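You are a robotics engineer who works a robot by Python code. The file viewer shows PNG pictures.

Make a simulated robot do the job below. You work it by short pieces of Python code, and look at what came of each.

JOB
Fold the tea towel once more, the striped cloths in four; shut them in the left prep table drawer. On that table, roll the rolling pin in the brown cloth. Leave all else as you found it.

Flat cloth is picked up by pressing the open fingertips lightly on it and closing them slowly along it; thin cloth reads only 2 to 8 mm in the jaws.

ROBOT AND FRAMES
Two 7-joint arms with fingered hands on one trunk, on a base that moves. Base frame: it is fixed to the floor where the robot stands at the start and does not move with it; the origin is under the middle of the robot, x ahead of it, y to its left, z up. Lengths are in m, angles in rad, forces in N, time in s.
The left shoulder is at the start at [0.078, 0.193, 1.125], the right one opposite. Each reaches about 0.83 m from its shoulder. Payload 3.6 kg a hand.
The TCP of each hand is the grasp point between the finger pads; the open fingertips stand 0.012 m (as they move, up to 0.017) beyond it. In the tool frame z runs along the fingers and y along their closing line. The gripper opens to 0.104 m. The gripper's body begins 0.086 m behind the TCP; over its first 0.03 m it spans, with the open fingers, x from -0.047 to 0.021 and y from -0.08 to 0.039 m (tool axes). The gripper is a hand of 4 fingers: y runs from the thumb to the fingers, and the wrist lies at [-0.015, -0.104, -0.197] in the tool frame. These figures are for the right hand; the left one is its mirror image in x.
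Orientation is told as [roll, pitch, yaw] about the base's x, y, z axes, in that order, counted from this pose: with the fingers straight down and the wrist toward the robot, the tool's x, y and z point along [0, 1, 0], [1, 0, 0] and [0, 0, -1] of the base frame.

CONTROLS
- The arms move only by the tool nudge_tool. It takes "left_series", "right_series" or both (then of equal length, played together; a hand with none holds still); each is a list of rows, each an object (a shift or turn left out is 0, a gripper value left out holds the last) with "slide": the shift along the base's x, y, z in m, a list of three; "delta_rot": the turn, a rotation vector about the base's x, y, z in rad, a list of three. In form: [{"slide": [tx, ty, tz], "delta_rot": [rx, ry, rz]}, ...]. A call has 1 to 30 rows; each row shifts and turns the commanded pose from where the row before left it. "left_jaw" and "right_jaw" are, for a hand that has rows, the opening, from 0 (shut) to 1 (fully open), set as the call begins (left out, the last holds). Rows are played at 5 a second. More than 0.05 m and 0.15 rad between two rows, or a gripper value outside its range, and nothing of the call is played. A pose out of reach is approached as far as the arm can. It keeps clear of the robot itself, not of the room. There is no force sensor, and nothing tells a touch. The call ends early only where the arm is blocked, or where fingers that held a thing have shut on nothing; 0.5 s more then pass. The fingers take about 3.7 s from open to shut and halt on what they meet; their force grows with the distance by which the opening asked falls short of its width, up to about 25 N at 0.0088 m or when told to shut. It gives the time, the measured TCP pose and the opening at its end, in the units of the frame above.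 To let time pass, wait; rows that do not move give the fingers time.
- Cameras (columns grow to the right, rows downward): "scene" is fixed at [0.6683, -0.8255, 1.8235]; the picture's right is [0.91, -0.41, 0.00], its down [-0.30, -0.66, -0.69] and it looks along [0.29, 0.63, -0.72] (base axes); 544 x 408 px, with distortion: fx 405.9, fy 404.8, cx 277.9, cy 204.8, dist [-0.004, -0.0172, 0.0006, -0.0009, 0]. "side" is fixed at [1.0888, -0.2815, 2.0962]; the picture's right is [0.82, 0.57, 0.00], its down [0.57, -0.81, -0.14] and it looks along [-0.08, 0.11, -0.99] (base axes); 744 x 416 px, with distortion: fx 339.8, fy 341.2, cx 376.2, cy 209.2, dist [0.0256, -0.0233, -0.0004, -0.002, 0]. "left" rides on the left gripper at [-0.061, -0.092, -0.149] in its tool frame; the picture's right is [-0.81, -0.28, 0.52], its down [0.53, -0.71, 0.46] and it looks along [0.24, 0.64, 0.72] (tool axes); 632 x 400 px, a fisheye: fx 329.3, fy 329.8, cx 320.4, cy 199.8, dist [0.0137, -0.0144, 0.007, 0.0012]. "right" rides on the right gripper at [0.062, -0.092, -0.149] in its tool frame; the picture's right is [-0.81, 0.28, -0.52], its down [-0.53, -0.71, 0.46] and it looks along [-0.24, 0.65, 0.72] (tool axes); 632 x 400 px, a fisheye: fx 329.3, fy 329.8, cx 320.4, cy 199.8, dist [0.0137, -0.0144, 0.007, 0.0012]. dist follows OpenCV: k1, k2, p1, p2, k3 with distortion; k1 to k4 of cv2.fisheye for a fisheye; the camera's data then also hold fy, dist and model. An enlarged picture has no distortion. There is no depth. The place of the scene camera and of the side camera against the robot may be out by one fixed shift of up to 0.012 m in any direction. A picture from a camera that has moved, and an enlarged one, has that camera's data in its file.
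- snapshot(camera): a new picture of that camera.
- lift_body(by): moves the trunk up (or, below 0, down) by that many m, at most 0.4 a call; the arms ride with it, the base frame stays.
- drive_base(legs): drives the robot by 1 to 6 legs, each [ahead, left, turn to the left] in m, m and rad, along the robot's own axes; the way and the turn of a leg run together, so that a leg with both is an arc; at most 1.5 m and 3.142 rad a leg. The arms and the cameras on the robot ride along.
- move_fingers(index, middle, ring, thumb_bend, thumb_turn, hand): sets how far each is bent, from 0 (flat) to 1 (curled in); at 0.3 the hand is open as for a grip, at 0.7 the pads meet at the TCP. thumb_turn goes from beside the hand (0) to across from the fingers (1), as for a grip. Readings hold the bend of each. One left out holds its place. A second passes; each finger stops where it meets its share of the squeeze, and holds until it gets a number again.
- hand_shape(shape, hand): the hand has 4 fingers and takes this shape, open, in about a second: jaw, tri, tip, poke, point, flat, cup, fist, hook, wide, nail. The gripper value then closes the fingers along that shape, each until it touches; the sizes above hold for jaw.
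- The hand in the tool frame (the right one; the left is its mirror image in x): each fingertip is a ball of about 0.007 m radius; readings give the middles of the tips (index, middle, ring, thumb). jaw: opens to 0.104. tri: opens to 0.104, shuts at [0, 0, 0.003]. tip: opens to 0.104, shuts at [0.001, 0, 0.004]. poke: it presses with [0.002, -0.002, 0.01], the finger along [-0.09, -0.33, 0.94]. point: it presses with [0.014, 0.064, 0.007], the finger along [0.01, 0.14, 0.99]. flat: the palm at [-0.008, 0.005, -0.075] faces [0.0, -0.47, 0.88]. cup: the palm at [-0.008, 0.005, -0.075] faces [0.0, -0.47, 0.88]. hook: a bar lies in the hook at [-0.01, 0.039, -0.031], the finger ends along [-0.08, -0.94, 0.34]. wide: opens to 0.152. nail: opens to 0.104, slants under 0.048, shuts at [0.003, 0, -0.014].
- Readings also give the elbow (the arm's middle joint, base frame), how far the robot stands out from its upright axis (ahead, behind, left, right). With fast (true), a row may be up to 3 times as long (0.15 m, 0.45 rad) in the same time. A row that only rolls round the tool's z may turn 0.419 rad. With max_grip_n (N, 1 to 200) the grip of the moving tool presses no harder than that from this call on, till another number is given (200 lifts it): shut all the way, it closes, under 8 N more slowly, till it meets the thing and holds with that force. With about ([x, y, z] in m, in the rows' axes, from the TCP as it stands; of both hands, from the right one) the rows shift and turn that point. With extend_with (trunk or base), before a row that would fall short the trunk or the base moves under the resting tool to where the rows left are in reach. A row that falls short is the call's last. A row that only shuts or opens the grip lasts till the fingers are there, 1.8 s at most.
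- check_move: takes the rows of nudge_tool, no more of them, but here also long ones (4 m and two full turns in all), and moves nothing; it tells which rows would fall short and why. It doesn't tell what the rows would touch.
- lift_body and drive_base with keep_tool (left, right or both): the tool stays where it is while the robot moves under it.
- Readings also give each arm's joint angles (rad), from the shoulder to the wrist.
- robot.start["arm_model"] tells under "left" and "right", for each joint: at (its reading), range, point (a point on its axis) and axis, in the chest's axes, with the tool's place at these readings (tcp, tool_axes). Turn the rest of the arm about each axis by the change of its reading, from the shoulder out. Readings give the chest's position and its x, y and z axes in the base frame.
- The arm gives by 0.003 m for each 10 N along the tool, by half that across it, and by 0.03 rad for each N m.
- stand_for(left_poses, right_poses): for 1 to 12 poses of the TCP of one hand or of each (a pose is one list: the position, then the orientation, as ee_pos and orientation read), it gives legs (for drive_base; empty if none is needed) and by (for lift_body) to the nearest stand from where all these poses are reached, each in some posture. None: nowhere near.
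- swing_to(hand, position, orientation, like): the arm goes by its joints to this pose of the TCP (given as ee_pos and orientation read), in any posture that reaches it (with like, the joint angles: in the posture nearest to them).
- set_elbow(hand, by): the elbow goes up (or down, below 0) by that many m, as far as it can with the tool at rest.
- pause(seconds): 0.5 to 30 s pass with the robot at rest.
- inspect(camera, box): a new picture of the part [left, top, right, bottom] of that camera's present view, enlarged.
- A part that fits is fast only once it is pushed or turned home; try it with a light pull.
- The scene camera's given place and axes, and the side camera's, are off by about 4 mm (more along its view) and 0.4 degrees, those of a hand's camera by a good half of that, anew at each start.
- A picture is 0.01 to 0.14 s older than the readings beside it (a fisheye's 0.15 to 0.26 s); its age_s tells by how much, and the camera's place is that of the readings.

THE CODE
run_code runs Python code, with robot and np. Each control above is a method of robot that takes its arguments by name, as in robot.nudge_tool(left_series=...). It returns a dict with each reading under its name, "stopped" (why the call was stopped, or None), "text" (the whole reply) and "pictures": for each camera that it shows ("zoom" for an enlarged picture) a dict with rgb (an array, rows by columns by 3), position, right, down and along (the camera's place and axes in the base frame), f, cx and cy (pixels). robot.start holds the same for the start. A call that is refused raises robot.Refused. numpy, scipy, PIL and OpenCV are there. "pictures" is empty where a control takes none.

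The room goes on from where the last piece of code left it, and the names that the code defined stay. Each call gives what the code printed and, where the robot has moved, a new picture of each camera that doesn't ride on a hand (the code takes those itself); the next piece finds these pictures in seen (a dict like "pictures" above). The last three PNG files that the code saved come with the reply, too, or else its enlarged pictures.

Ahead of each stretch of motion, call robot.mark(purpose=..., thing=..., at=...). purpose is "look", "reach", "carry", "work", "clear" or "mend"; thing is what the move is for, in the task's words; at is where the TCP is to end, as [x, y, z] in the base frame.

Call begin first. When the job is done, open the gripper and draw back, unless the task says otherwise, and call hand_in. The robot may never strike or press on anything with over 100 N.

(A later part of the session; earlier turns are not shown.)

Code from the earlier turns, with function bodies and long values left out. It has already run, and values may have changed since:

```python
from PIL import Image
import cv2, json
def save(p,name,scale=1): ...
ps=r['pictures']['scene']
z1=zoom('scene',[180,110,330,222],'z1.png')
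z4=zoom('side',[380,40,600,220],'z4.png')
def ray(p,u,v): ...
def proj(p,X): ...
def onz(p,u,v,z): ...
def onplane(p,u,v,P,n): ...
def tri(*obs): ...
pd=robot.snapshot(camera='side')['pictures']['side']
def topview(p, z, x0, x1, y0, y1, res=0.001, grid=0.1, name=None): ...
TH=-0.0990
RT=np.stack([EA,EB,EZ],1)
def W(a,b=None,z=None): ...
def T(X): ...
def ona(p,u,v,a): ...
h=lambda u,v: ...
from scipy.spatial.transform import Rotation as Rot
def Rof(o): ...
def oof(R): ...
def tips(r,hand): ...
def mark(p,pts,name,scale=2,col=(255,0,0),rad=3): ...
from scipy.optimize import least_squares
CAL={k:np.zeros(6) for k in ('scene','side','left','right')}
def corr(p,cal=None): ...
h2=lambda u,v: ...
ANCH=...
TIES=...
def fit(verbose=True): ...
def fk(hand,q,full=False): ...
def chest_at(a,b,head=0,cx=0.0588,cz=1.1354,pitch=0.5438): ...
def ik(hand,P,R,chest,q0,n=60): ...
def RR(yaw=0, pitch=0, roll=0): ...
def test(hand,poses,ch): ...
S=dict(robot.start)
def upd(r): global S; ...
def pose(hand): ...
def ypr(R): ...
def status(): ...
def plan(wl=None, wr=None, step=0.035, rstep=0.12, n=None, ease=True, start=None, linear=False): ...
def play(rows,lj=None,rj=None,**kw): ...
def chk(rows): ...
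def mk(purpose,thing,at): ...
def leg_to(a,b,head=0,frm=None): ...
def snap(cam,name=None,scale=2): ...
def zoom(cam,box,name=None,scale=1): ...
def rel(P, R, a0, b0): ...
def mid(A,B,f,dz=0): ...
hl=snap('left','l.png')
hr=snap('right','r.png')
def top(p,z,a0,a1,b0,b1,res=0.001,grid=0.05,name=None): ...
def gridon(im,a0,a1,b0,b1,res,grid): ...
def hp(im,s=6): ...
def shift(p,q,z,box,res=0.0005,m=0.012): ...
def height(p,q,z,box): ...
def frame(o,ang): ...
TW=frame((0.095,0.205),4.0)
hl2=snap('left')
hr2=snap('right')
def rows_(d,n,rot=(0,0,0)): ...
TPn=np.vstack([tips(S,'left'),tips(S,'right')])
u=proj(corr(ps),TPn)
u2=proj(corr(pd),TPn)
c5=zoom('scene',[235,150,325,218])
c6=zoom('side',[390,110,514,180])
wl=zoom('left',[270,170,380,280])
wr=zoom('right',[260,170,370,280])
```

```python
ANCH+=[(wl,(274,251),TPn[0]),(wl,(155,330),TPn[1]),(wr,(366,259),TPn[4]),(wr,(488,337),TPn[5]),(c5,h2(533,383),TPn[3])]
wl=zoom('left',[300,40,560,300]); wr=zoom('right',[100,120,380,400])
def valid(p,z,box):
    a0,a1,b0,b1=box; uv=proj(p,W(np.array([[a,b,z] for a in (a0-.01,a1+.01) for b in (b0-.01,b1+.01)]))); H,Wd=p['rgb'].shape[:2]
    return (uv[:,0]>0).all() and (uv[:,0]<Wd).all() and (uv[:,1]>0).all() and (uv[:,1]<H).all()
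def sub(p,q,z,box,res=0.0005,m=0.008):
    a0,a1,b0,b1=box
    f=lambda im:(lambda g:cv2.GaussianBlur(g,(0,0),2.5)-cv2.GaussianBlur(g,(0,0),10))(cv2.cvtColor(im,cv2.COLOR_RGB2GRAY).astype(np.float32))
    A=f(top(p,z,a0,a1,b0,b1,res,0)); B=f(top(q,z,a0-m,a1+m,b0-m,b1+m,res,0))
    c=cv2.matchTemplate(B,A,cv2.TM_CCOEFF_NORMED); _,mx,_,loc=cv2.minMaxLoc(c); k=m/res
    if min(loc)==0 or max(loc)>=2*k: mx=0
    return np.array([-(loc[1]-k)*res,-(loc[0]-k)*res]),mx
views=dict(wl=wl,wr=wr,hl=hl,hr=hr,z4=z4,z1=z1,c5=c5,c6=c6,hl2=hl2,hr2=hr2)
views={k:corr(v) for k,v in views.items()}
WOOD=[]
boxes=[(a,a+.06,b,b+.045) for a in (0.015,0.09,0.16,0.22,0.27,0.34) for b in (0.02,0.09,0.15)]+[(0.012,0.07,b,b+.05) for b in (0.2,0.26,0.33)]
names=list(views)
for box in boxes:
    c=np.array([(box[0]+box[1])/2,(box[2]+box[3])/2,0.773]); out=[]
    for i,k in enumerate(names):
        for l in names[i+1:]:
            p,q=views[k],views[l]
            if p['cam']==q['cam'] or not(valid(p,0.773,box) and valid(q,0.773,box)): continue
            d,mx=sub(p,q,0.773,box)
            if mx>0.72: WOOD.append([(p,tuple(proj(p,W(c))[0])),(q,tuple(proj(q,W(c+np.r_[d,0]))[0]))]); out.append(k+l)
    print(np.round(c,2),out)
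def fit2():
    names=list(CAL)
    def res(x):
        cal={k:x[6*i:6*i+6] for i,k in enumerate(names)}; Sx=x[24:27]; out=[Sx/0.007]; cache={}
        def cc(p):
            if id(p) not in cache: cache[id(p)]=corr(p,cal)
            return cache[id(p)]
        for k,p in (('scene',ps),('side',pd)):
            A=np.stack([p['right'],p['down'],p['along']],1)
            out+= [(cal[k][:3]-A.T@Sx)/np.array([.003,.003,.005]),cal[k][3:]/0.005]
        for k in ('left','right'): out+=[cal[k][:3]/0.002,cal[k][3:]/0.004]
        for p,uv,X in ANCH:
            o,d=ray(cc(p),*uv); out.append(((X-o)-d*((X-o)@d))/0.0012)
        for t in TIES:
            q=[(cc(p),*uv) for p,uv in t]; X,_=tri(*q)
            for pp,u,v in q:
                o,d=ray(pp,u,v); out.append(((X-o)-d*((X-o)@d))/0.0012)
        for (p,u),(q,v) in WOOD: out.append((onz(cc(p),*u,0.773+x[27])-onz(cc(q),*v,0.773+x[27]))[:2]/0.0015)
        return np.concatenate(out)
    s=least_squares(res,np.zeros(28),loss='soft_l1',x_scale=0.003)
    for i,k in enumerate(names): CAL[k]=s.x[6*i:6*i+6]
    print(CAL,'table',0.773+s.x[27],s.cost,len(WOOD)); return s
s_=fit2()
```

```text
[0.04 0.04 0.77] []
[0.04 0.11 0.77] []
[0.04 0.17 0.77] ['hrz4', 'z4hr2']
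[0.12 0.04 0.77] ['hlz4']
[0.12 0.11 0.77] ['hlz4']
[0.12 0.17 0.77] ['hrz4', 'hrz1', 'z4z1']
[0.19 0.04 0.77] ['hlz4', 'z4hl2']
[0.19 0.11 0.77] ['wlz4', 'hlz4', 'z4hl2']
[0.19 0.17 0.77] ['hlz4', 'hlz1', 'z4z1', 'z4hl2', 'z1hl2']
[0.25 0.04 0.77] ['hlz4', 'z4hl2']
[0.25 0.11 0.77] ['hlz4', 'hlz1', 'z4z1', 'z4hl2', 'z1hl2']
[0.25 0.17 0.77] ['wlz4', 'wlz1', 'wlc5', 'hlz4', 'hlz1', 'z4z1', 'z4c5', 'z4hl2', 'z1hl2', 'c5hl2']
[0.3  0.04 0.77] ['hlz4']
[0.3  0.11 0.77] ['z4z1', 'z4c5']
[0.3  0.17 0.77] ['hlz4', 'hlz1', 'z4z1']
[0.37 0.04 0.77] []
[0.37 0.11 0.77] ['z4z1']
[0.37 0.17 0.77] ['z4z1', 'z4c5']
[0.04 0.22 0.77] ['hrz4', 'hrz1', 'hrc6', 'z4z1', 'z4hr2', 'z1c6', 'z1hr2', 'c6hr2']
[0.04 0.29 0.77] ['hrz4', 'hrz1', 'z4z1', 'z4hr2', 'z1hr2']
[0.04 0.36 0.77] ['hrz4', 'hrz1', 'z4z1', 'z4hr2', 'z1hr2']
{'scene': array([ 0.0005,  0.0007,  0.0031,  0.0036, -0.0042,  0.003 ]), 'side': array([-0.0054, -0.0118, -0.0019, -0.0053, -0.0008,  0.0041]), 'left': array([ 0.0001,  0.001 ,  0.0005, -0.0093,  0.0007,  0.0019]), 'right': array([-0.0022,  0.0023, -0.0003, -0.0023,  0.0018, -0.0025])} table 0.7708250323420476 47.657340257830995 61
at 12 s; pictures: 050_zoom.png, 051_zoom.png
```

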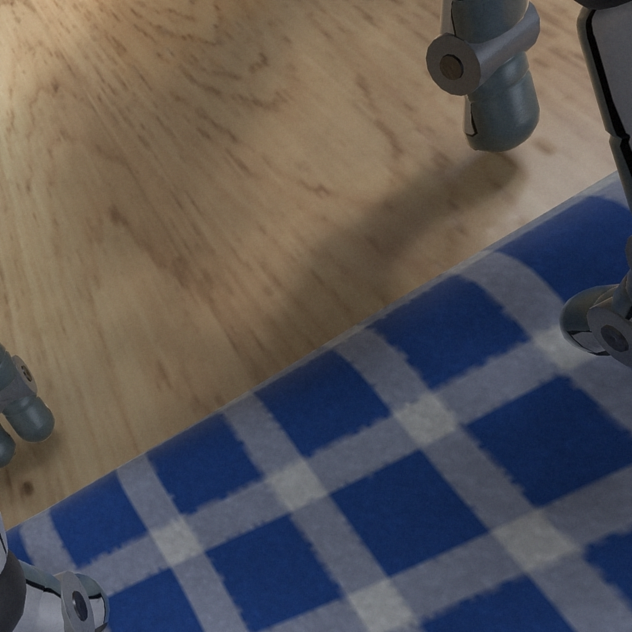

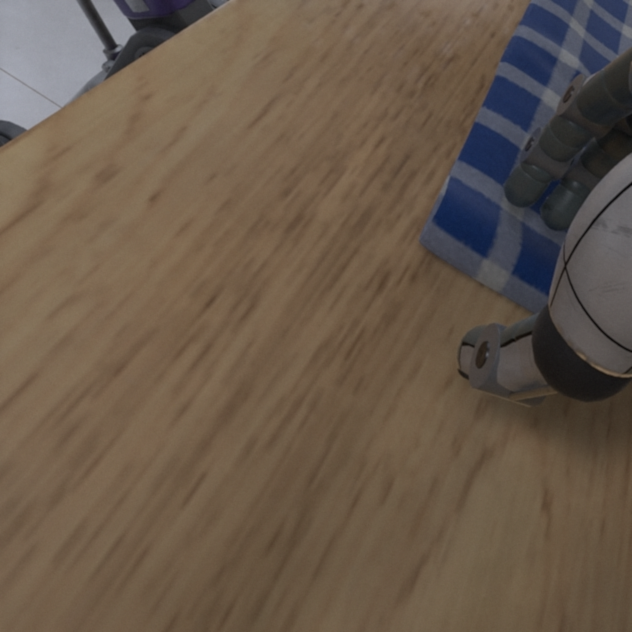

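```python
ZT=0.7705
ev=TW(0,1,0)-TW(0,0,0)
def closing(ev,dv,dz0,dz1=0.001,n=7,hold=2):
    return rows_(np.array([0,0,dz0])+ev*0.001,1)+rows_(ev*(dv-0.001)+np.array([0,0,dz1]),n)+rows_((0,0,0),hold)
r=play({'left':closing(ev,0.020,-0.003),'right':closing(ev,0.020,-0.0032)},lj=0,rj=0); status(); print(S['left_fingertips'],S['right_fingertips'])
wl=zoom('left',[270,130,520,380]); wr=zoom('right',[200,130,400,330])
Image.fromarray(np.hstack([wl['rgb'],wr['rgb']])).save('z1.png')
```

```text
left [0.2864 0.2387 0.7855] [-85.9   2.9  -0.1] w 0.0 q [ 1.44  0.03 -0.89  1.22  1.05 -1.34 -0.67] el [0.09 0.53 0.94]
right [0.1247 0.2282 0.7852] [94.3 -4.1 -0.2] w 0.0003 q [ 0.91  0.92 -0.63  2.1   1.51 -1.25 -0.89] el [-0.07 -0.08  0.94]
base [-0.2452  0.349 ] 0.007 chest z 1.1354 t 14.0
[[-0.0047, 0.0026, 0.0037], [0.011, 0.001, 0.005], [0.0268, -0.0001, 0.0011], [-0.0019, -0.0102, 0.0032]] [[0.0055, 0.0003, 0.0047], [-0.0105, 0.0031, 0.0038], [-0.0278, -0.0003, 0.0006], [0.0, -0.0149, 0.0029]]
at 14 s; pictures: scene, side, z1.png
```

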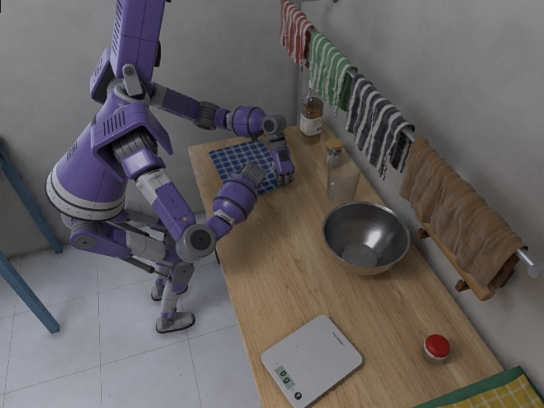

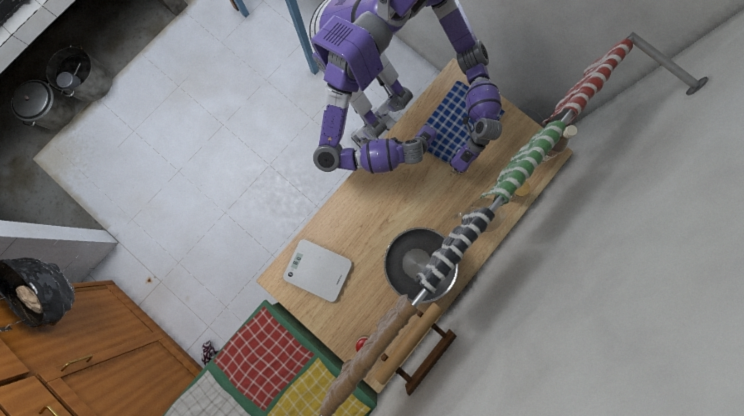

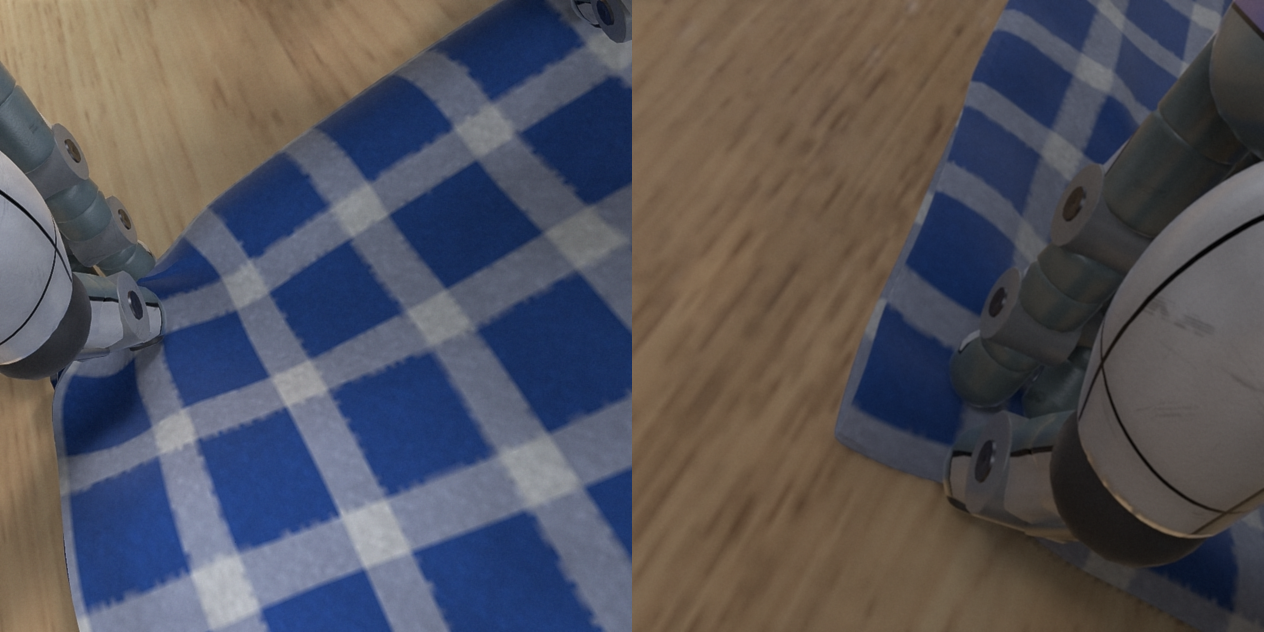

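```python
c5=zoom('scene',[235,140,325,208],'z1.png',2)
a=zoom('left',[290,190,390,290]); b=zoom('left',[440,50,600,210]); Image.fromarray(np.hstack([a['rgb'],b['rgb']])).save('z2.png')
hr3=snap('right','z3.png',2)
```

```text
at 14 s; pictures: z1.png, z2.png, z3.png
```

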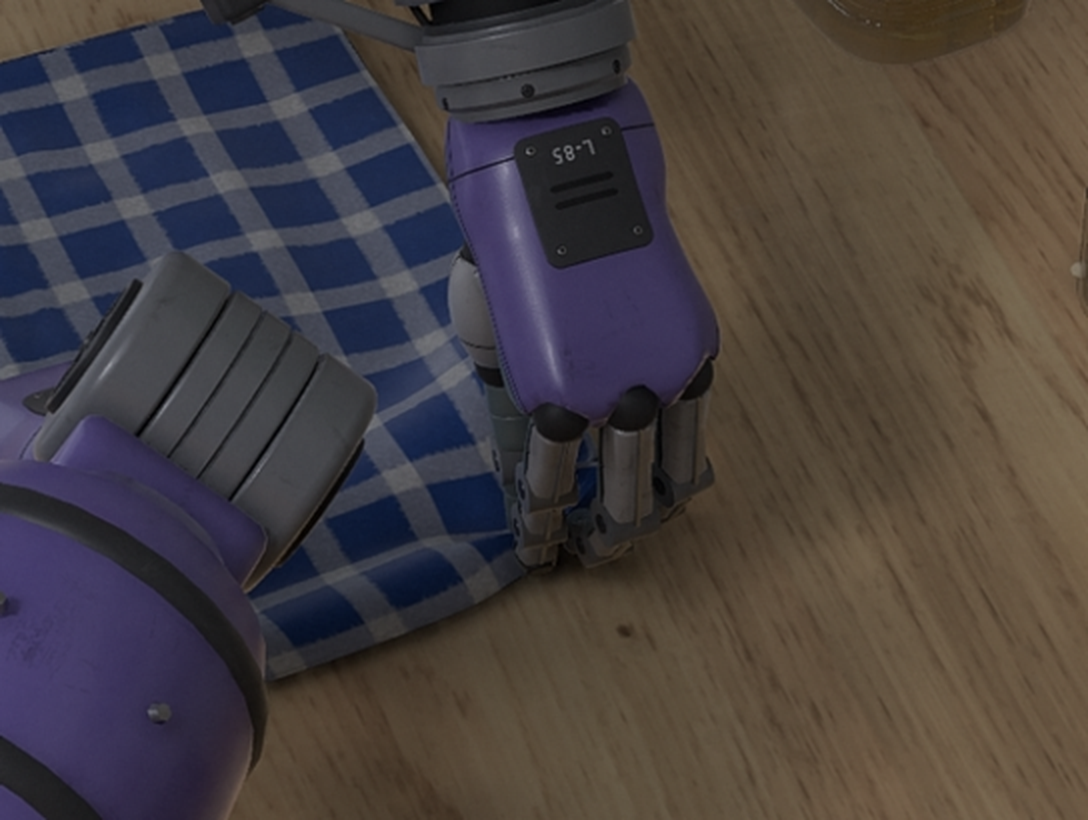

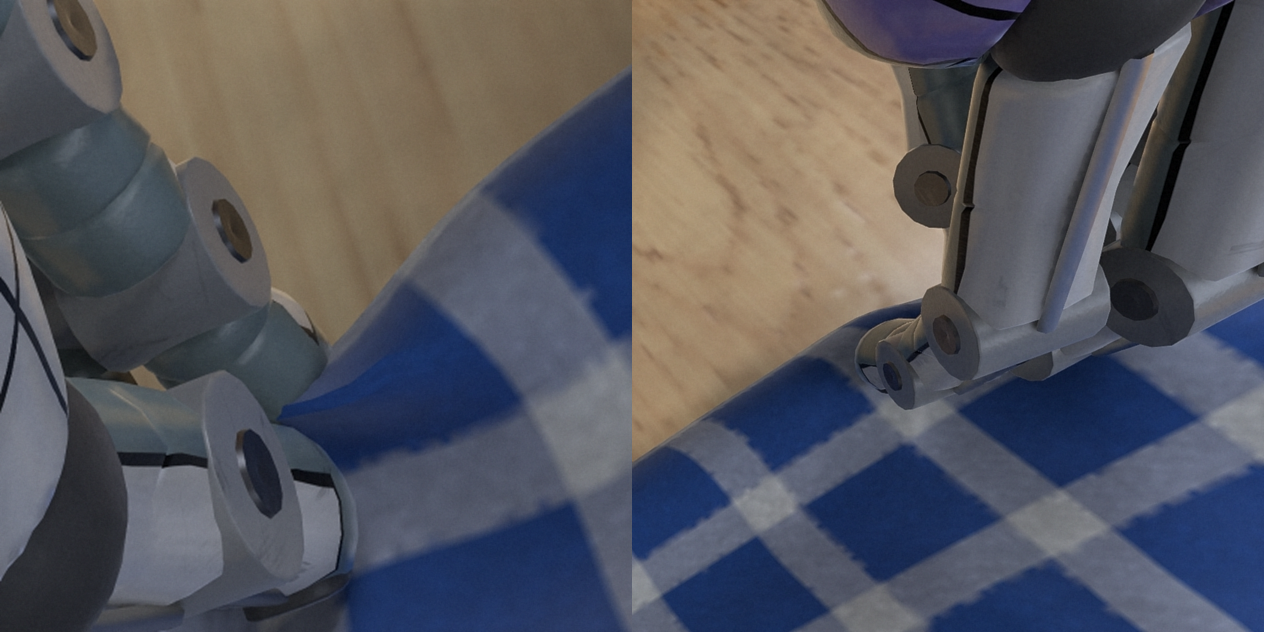

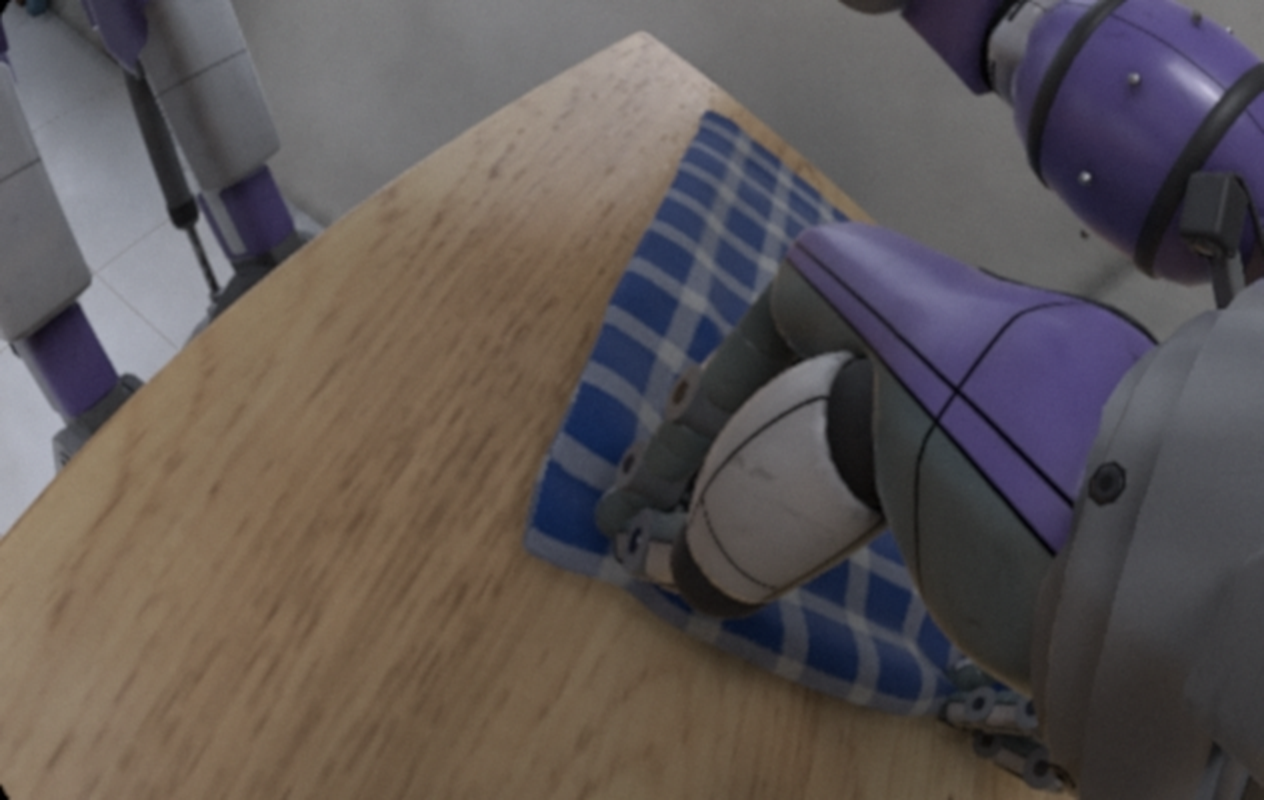

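```python
mk('work','tea towel',TW(0.193,0.30,0.808))
d=ev*0.012+np.array([0,0,0.03])
r=play({'left':rows_(d,4),'right':rows_(d,4)}); status(); print(S['left_fingertips'],S['right_fingertips'])
wl=zoom('left',[270,60,590,380]); wr=zoom('right',[200,130,470,400])
Image.fromarray(np.hstack([wl['rgb'],wr['rgb']])).save('z1.png')
```

```text
left [0.2861 0.2505 0.8141] [-85.8   3.    0. ] w 0.0 q [ 1.46  0.06 -0.86  1.3   1.07 -1.4  -0.63] el [0.09 0.54 0.95]
right [0.1238 0.2393 0.8135] [94.2 -4.   0. ] w 0.0 q [ 0.97  0.91 -0.62  2.15  1.52 -1.3  -0.79] el [-0.06 -0.08  0.95]
base [-0.2452  0.349 ] 0.007 chest z 1.1354 t 15.7
[[-0.0059, 0.0029, 0.0037], [0.0099, -0.0009, 0.0031], [0.0268, -0.0001, 0.0011], [-0.0019, -0.0102, 0.0032]] [[0.0053, -0.0003, 0.0026], [-0.0105, 0.0031, 0.0038], [-0.0289, 0.0027, 0.0], [-0.0029, -0.0021, -0.0002]]
at 16 s; pictures: scene, side, z1.png
```

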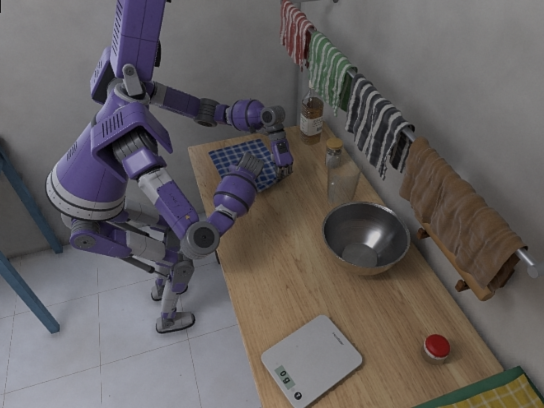

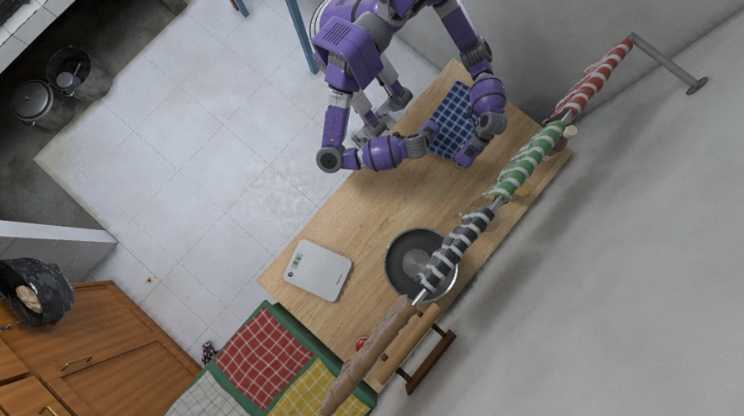

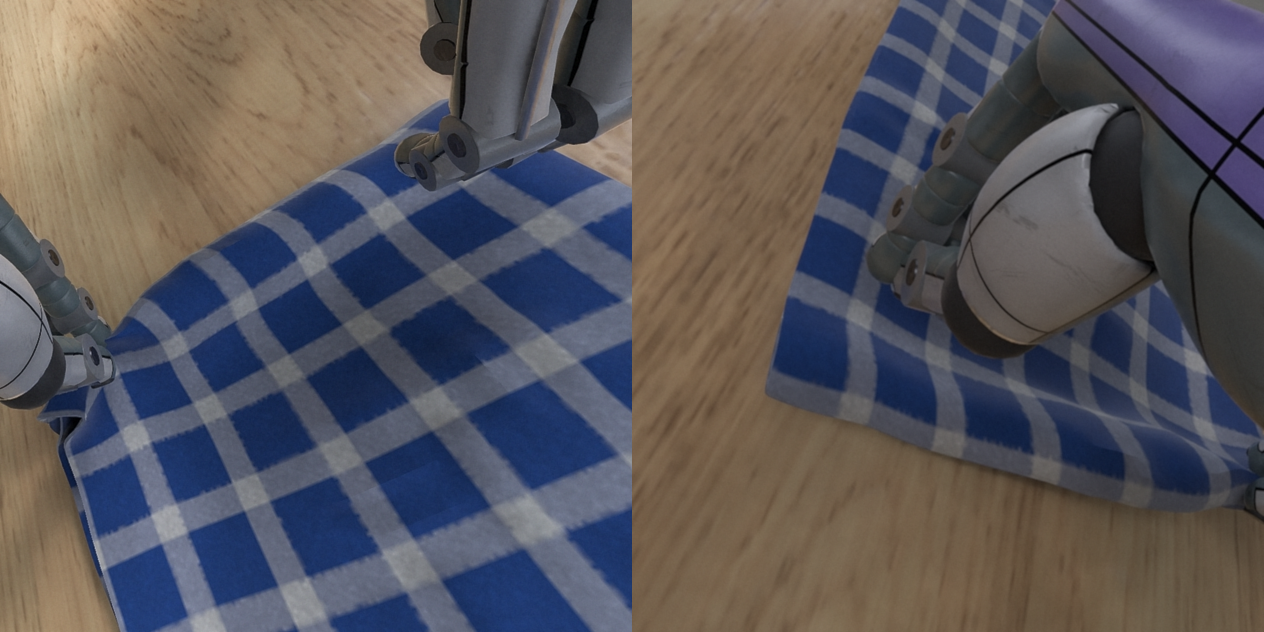

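```python
print(T(onz(wr,136,394,0.776)),T(onz(wr,320,455,0.776)),T(onz(wr,220,425,0.776)),T(onz(wl,445,100,0.782)))
hl3=snap('left'); hr3=snap('right')
a=top(hl3,0.778,0.04,0.36,0.14,0.40,0.0006); b=top(hr3,0.778,0.04,0.36,0.14,0.40,0.0006)
Image.fromarray(np.hstack([a,b])).save('t1.png')
```

```text
[0.1129 0.2019 0.776 ] [0.1761 0.2155 0.776 ] [0.1403 0.2069 0.776 ] [0.1143 0.2096 0.782 ]
at 16 s; pictures: t1.png
```

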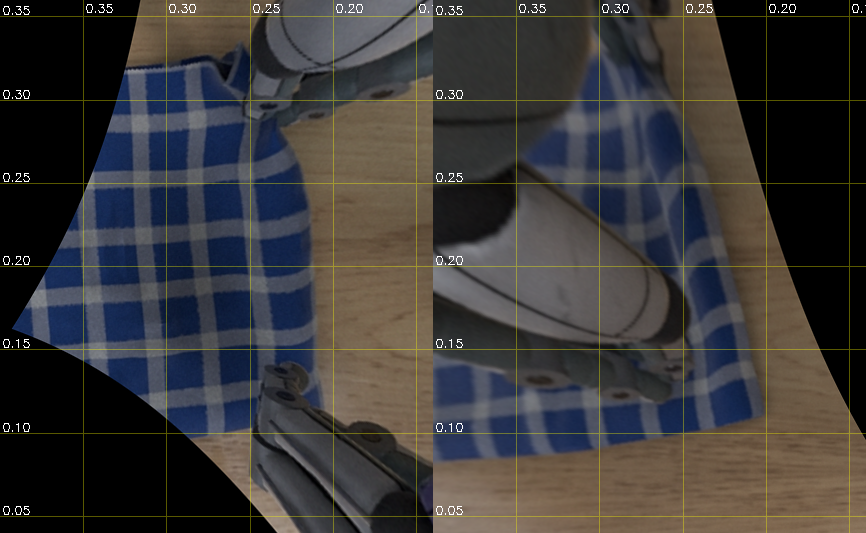

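```python
mk('mend','tea towel',(0.14,0.218,0.782))
P0,Rr=pose('right')
rows=plan(None,[((0.138,0.218,0.808),RR(97,-5.5))],n=7,ease=False)
rows2=plan(None,[((0.138,0.218,0.782),RR(97,-5.5))],n=5,start={'right':(np.array([0.138,0.218,0.808]),RR(97,-5.5))})
r=play({'right':rows['right']+rows2['right']},rj=0.55); status(); print(T(tips(S,'right')),S['right_fingertips'])
wl=zoom('left',[420,20,620,220]); wr=zoom('right',[200,130,420,350])
Image.fromarray(np.hstack([wl['rgb'],wr['rgb']])).save('z1.png')
```

```text
left [0.2859 0.2506 0.8143] [-85.9   3.   -0. ] w 0.0 q [ 1.46  0.06 -0.86  1.3   1.07 -1.4  -0.63] el [0.09 0.54 0.95]
right [0.1377 0.2178 0.7848] [96.7 -5.2  0. ] w 0.0564 q [ 0.94  0.91 -0.62  2.02  1.58 -1.29 -0.99] el [-0.06 -0.08  0.94]
base [-0.2452  0.349 ] 0.007 chest z 1.1355 t 19.0
[[0.127  0.2528 0.7845]
 [0.1453 0.2554 0.7834]
 [0.1599 0.2562 0.7885]
 [0.1419 0.1812 0.7789]] [[0.0066, 0.0358, 0.0036], [-0.0119, 0.0362, 0.0047], [-0.0265, 0.0358, -0.0004], [0.0001, -0.0372, 0.0025]]
at 19 s; pictures: scene, side, z1.png
```

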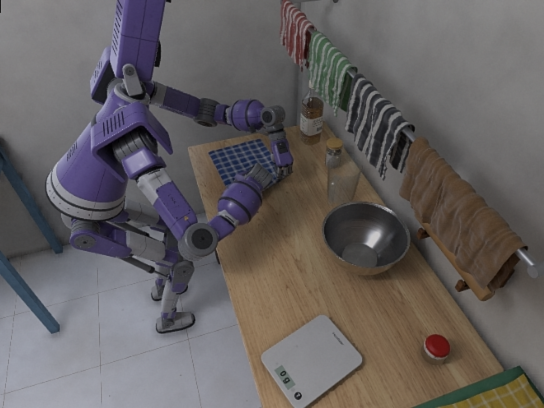

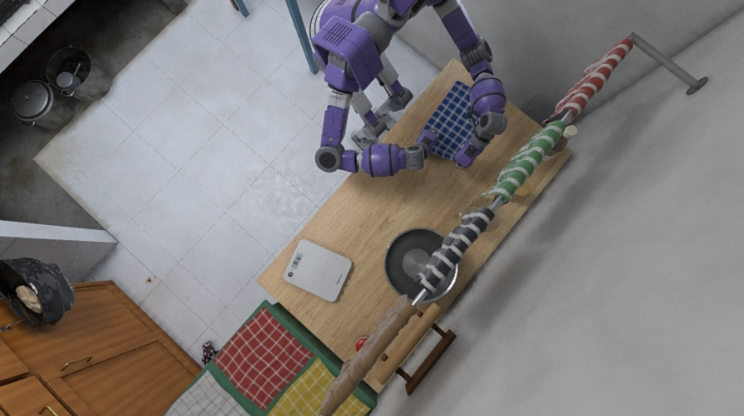

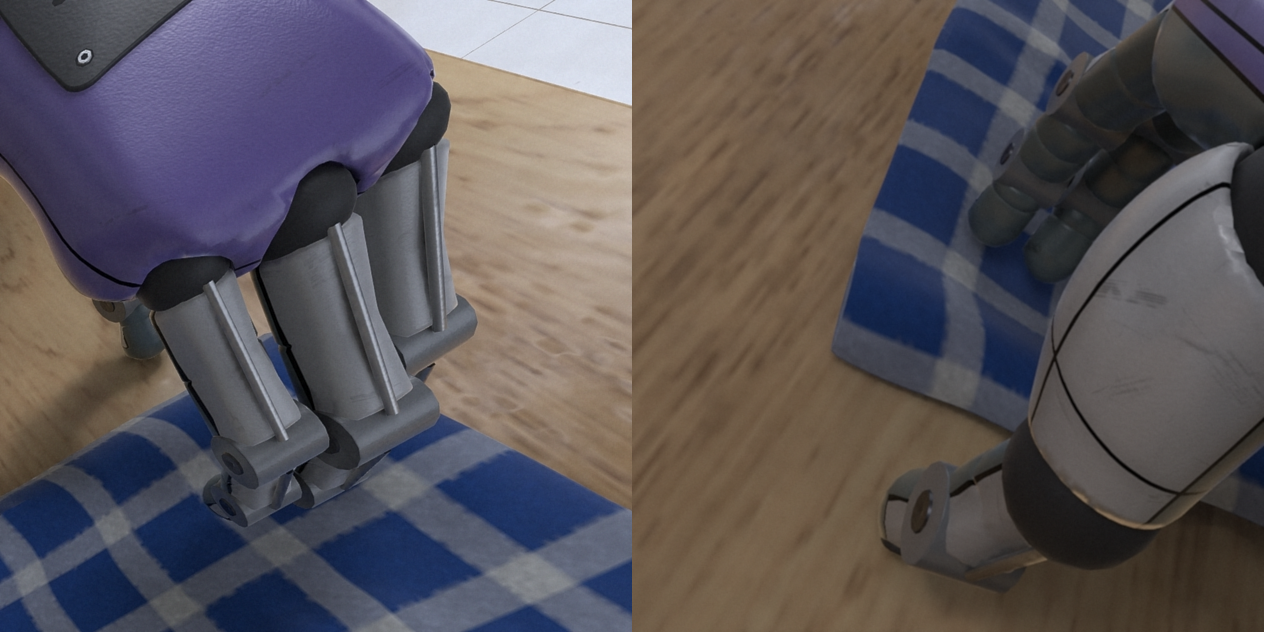

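```python
CMD={'left':pose('left'),'right':(np.array([0.138,0.218,0.782]),RR(97,-5.5))}
def meas(hand): return T(S[hand+'_ee_pos']),Rof(S[hand+'_orientation'])
def pose(hand): return CMD[hand]
def sync(*hands):
    for h_ in hands or ('left','right'): CMD[h_]=meas(h_)
def play(rows,lj=None,rj=None,**kw):
    N=len(next(iter(rows.values()))); nc=int(np.ceil(N/30)); cuts=np.linspace(0,N,nc+1).astype(int)
    for i in range(nc):
        a={k+'_series':v[cuts[i]:cuts[i+1]] for k,v in rows.items()}
        if i==0:
            if lj is not None: a['left_jaw']=float(lj)
            if rj is not None: a['right_jaw']=float(rj)
        r=upd(robot.nudge_tool(**a,**kw))
        for k in rows:
            P,R=CMD[k]
            for w in a[k+'_series']: P=P+np.array(w['slide'])@RT; R=Rot.from_rotvec(w['delta_rot']).as_matrix()@R
            CMD[k]=(P,R)
        if r.get('stopped'): print(r['text'][:600]); sync(*rows); break
    return r
def status():
    for h_ in ('left','right'):
        P,R=meas(h_); print(h_,P,ypr(R),'dev mm',np.round((P-CMD[h_][0])*1000,1),'w',S[h_+'_width'],'q',np.round(S[h_+'_joint angles'],2),'tips y',[round(t[1]*1000) for t in S[h_+'_fingertips']])
    b=S['robot x, y, heading']; print('base',T([b[0],b[1],0])[:2],round(b[2]-TH,4),'chest z',S['chest position'][2],'t',S['clock'])
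def torows(poses,start):
    out=[]; P0,R0_=start
    for P,R in poses:
        out.append(dict(slide=list(map(float,RT@(np.array(P)-P0))),delta_rot=list(map(float,Rot.from_matrix(R@R0_.T).as_rotvec())))); P0,R0_=np.array(P),R
    return out
def ball(P,R,y,z=0.0035): return P+RT.T@R@np.array([0,y,z])
def scoop(hand,yaw,inner,d0,dh,cap=16,n=12,comp=1.0,rate=0.0056,dend=0.017,start=None):
    # inner=+1: the fingers stand on the cloth, -1: the thumb does. The inner tip stays; the outer one slides on the table.
    P0,R_=start or pose(hand); Bi=ball(P0,R_,inner*d0/2); ey=RT.T@RR(yaw)[:,1]; out=[]
    for k in range(1,n+1):
        d=max(dend,d0-rate*(k+0.5)); t=min(cap,np.degrees(np.arcsin(min(1,dh/d))))
        R=RR(yaw,-inner*t-0.8); B=Bi-ey*inner*(d0-d)/2*(1-comp)
        out.append((B-RT.T@R@np.array([0,inner*d/2,0.0035]),R))
    return torows(out,(P0,R_))
r=play({'right':scoop('right',97,+1,0.073,0.006)},rj=0); status(); print(T(tips(S,'right')),S['right_fingertips'])
wl=zoom('left',[420,20,620,220]); wr=zoom('right',[220,170,420,370])
Image.fromarray(np.hstack([wl['rgb'],wr['rgb']])).save('z1.png')
```

```text
left [0.2857 0.2507 0.8143] [-85.9   3.   -0. ] dev mm [-0.2  0.1  0. ] w 0.0 q [ 1.46  0.06 -0.86  1.3   1.07 -1.4  -0.63] tips y [3, -1, 0, -10]
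right [0.135  0.2457 0.7877] [ 96.9 -16.7  -0.2] dev mm [0.3 0.4 4.8] w 0.0 q [ 0.86  0.86 -0.56  1.96  1.72 -1.22 -1.13] tips y [0, 0, -1, -18]
base [-0.2452  0.349 ] 0.007 chest z 1.1354 t 21.9
[[0.1277 0.2464 0.7843]
 [0.1465 0.2482 0.7841]
 [0.1617 0.248  0.7873]
 [0.1392 0.2302 0.78  ]] [[0.0071, 0.0005, 0.0037], [-0.0117, 0.0, 0.0038], [-0.0268, -0.0011, 0.0002], [-0.0023, -0.0175, 0.0028]]
at 22 s; pictures: scene, side, z1.png
```

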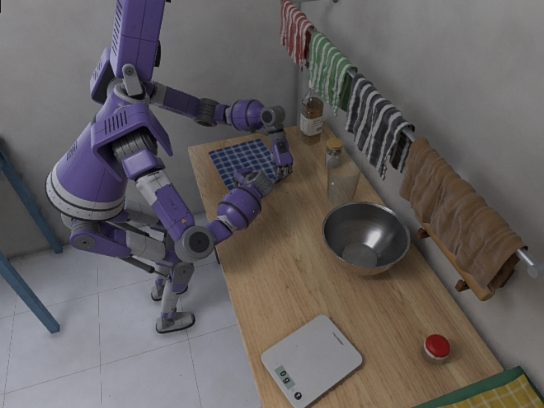

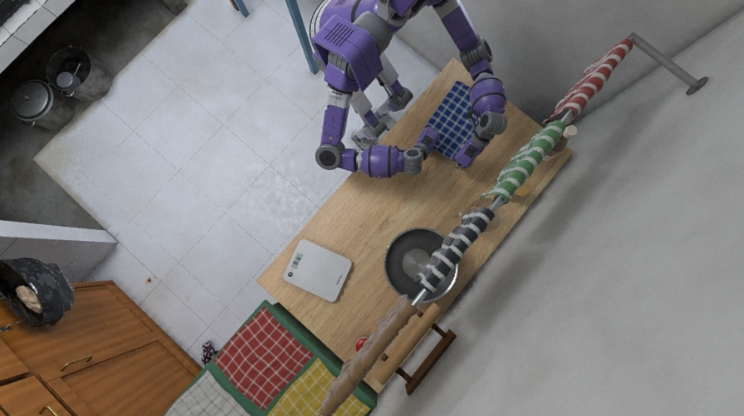

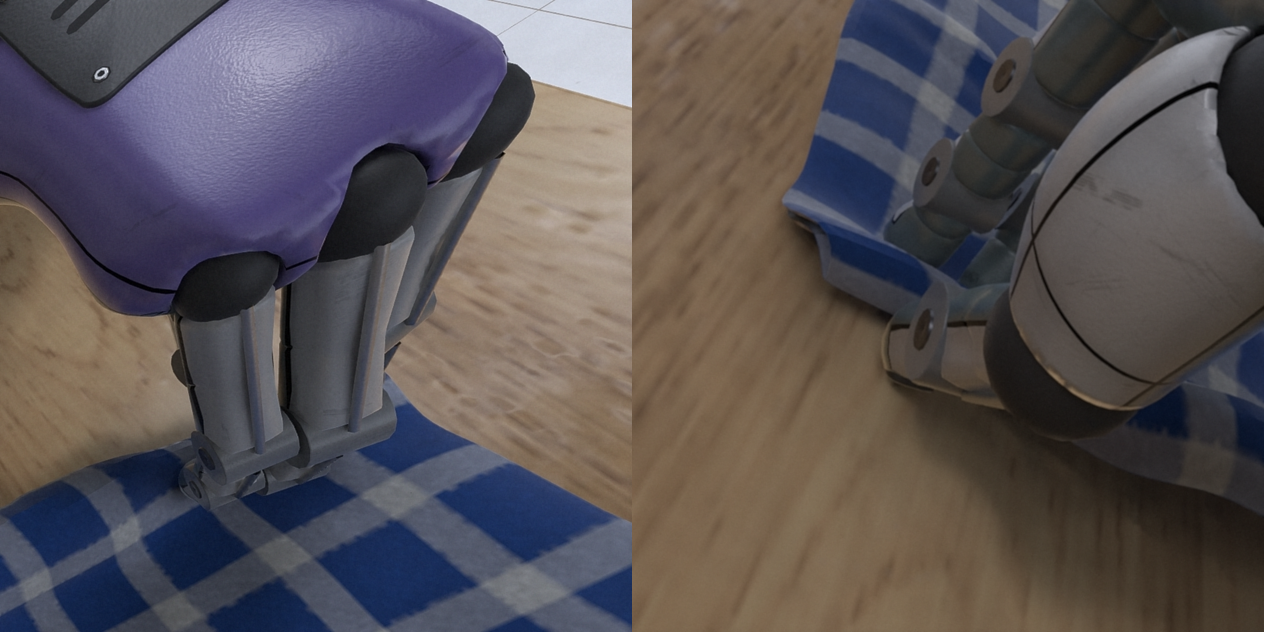

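```python
mk('work','tea towel',TW(0.193,0.30,0.808))
wl_=[(TW(0.193,v,z),RR(-86,p)) for v,z,p in [(0.04,0.825,3),(0.07,0.858,0),(0.115,0.89,-4),(0.165,0.902,-10),(0.22,0.885,-17),(0.265,0.848,-23),(0.292,0.818,-25)]]
wr_=[(TW(u,v,z),RR(94,p)) for u,v,z,p in [(0.037,0.05,0.815,-14),(0.033,0.08,0.85,-8),(0.031,0.12,0.878,0),(0.031,0.165,0.888,8),(0.031,0.213,0.874,16),(0.031,0.253,0.843,22),(0.031,0.278,0.817,25)]]
rows=plan(wl_,wr_,step=0.016); print(len(rows['left']))
r=play(rows); status()
hl3=snap('left','l.png'); hr3=snap('right','r.png')
c6=zoom('side',[390,60,530,180],'z1.png')
```

```text
25
left [0.2663 0.51   0.8178] [-86.3 -25.1  -0.1] dev mm [-0.9  0.3 -0.2] w 0.0 q [ 1.05  0.58 -0.27  1.43  1.71 -1.51 -1.27] tips y [5, -1, 0, -8]
right [0.1069 0.4848 0.8169] [93.4 25.1 -0.4] dev mm [ 0.4  0.4 -0.1] w 0.0 q [ 1.62 -0.01 -1.38  1.73  1.09 -1.61 -0.01] tips y [-1, 1, 1, -15]
base [-0.2452  0.349 ] 0.007 chest z 1.1362 t 27.5
at 28 s; pictures: scene, side, l.png, r.png, z1.png
```

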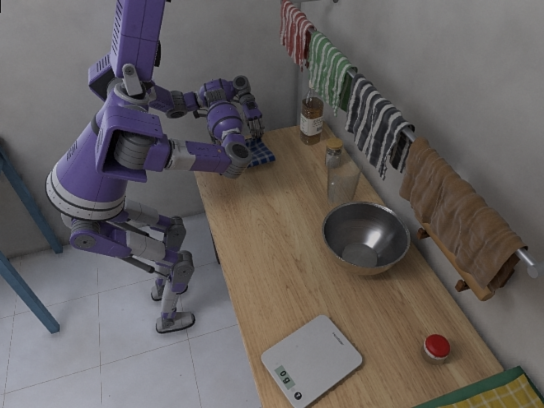

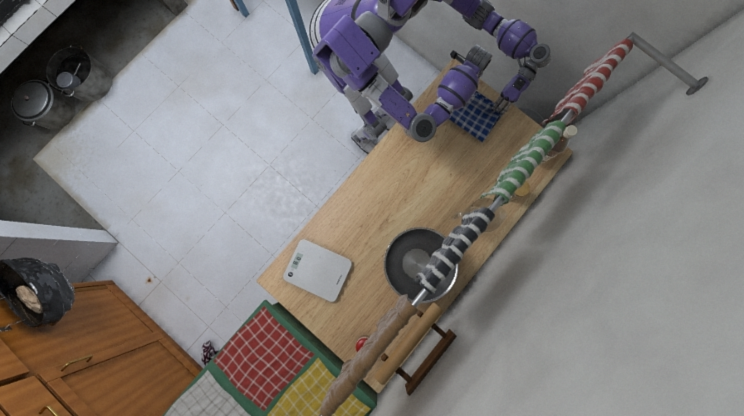

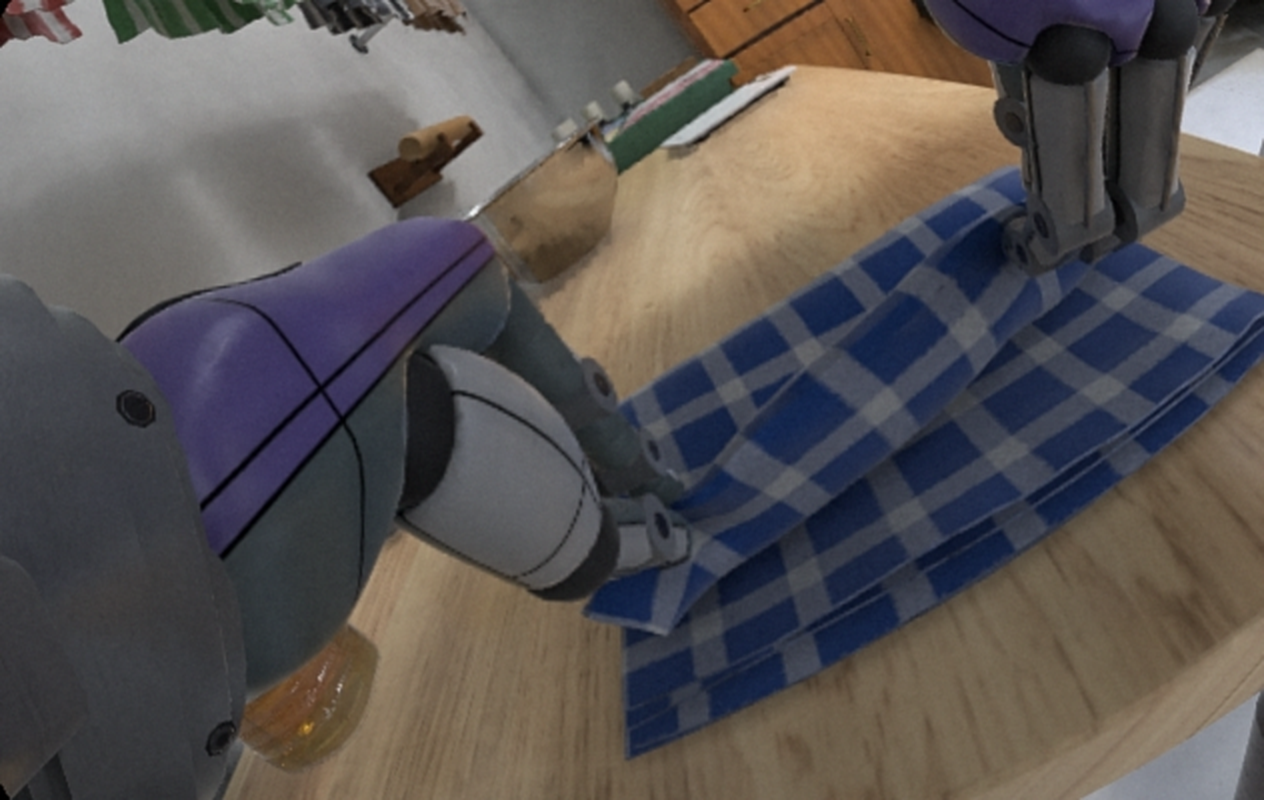

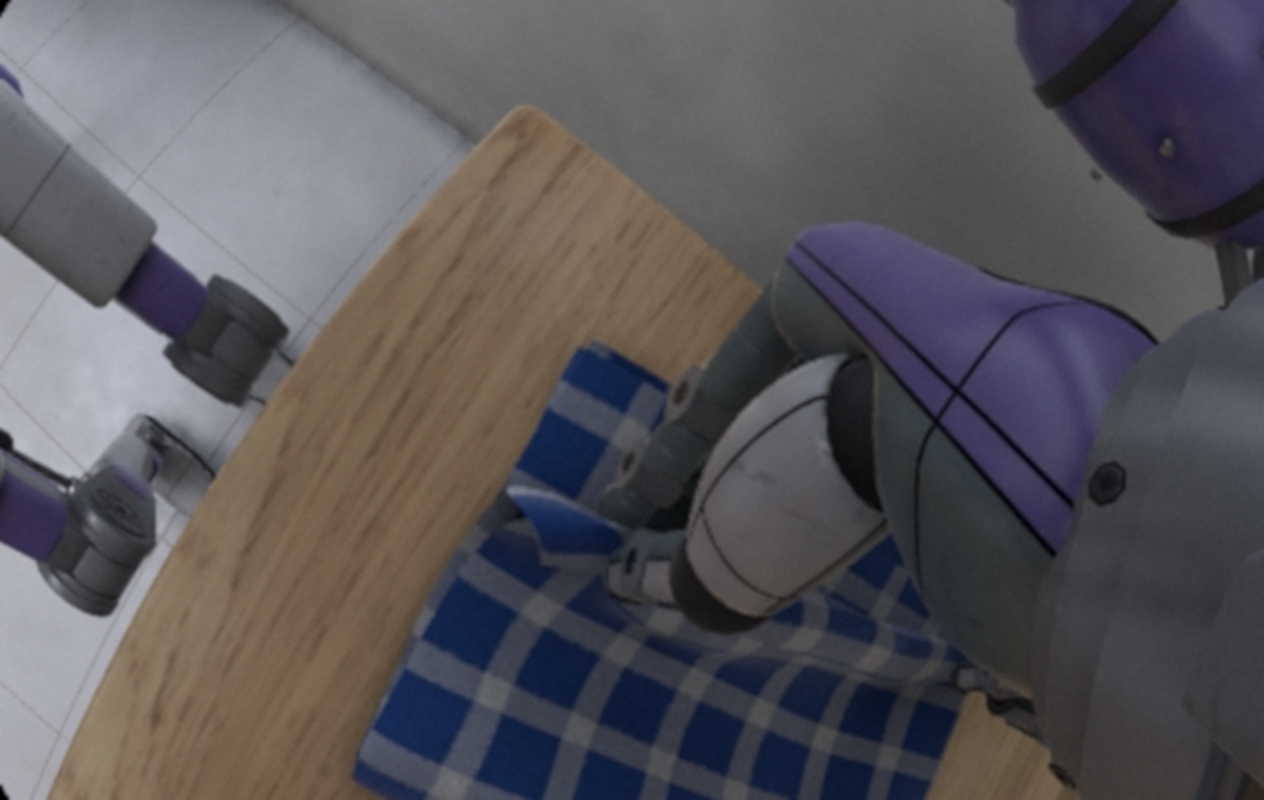

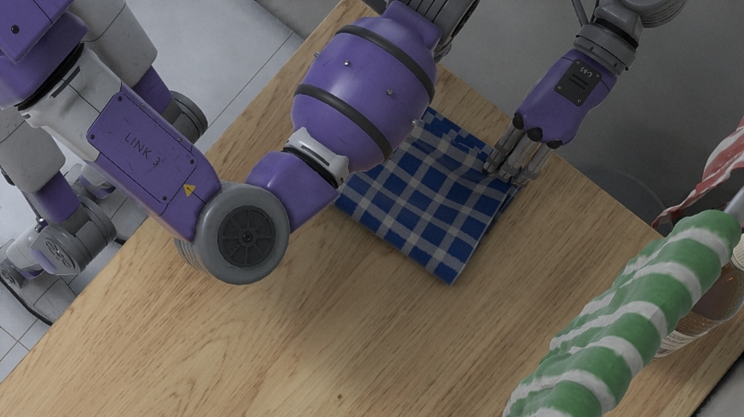

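```python
a=top(hl3,0.78,0.04,0.36,0.33,0.60,0.0006); b=top(hr3,0.78,0.04,0.36,0.33,0.60,0.0006); c=top(c6,0.785,0.04,0.36,0.33,0.60,0.0006)
Image.fromarray(np.hstack([a,b,c])).save('t1.png')
wl=zoom('left',[280,60,632,400],'z1.png',1.6)
```

```text
at 28 s; pictures: t1.png, z1.png
```

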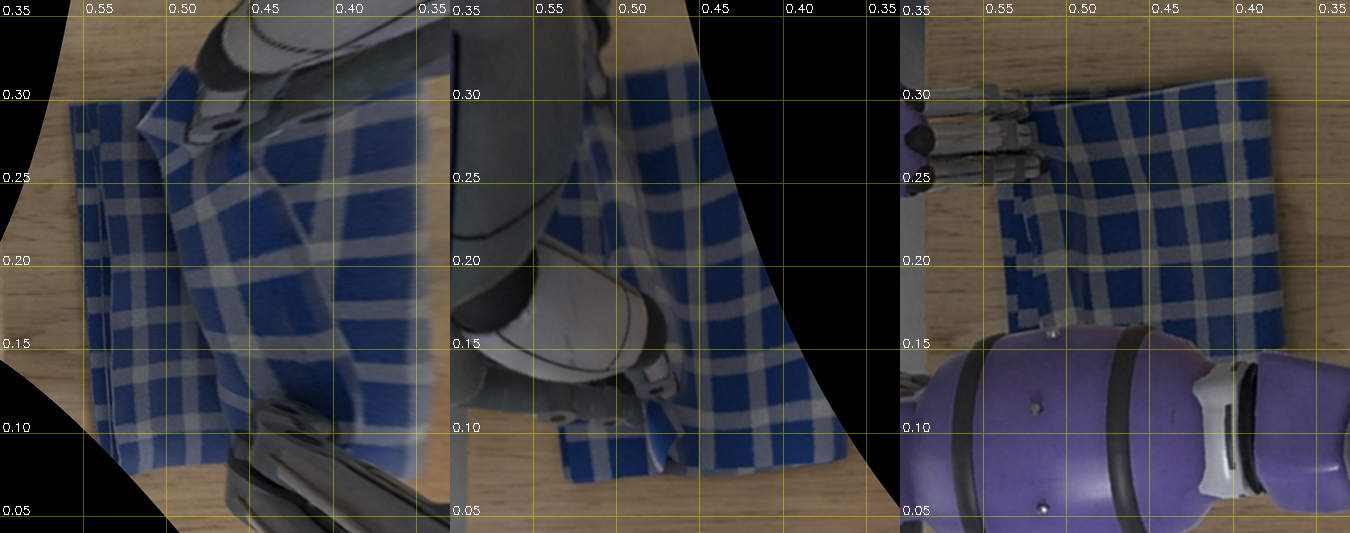

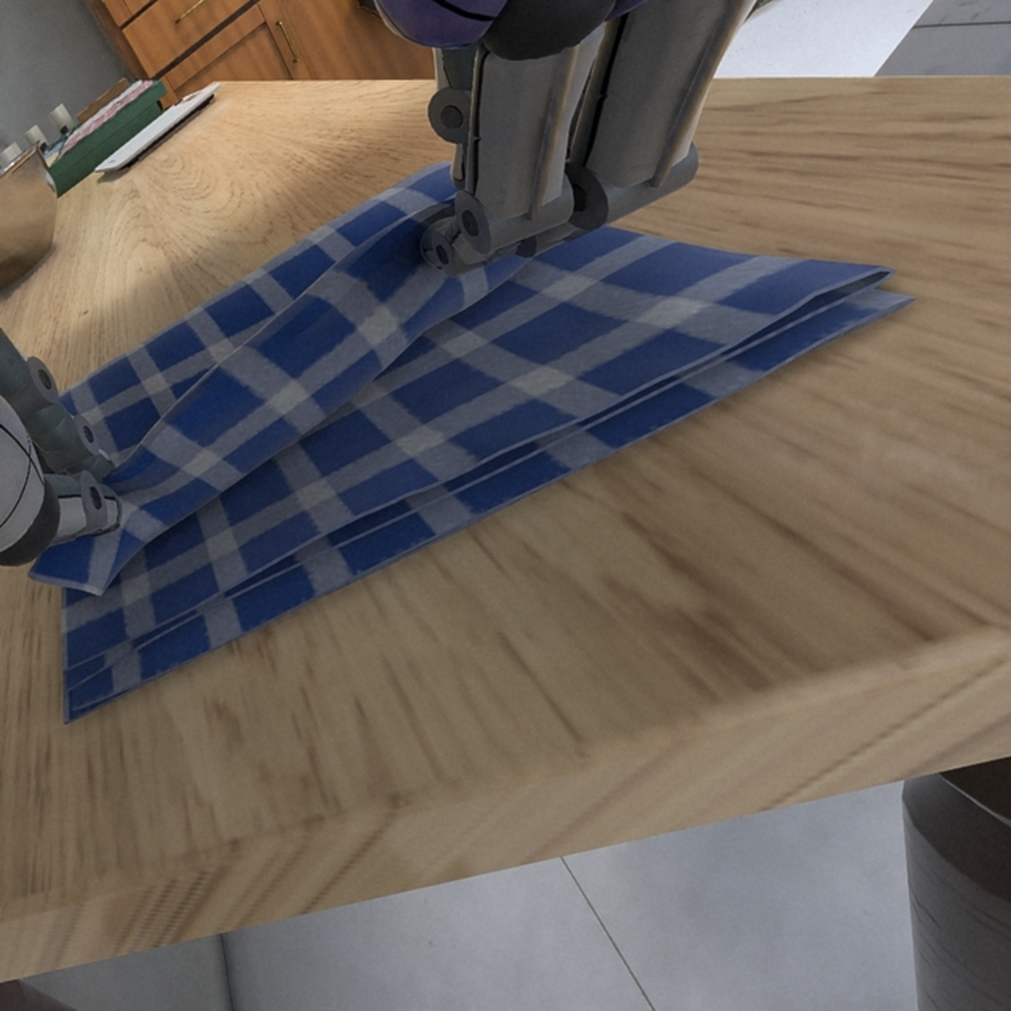

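```python
rows=plan([(TW(0.195,0.311,0.803),RR(-86,-33))],[(TW(0.031,0.298,0.803),RR(94,33))],n=5)
r=play(rows)
mk('clear','tea towel',TW(0.195,0.345,0.85))
st0={'left':pose('left'),'right':pose('right')}
rl=rows_((0,0,0.001),2)+rows_(ev*0.03+np.array([0,0,0.008]),4)+rows_(ev*0.008+np.array([0,0,0.04]),3)
r=play({'left':rl,'right':rl},lj=0.3,rj=0.3); status()
wl=zoom('left',[280,60,632,400],'z1.png',1.4)
c6=zoom('side',[410,60,550,160],'z2.png')
```

```text
left [0.2651 0.5675 0.8521] [-86.2 -32.7   0.1] dev mm [-0.1  0.7  0.1] w 0.0313 q [ 1.07  0.66 -0.17  1.31  1.89 -1.62 -1.36] tips y [22, 23, 23, -24]
right [0.1019 0.5426 0.8514] [93.4 32.9 -0.3] dev mm [-0.6  0.3 -0.6] w 0.0307 q [ 1.87 -0.28 -1.51  1.42  1.31 -1.59  0.05] tips y [22, 23, 23, -24]
base [-0.2452  0.349 ] 0.007 chest z 1.1351 t 32.2
at 32 s; pictures: scene, side, z1.png, z2.png
```

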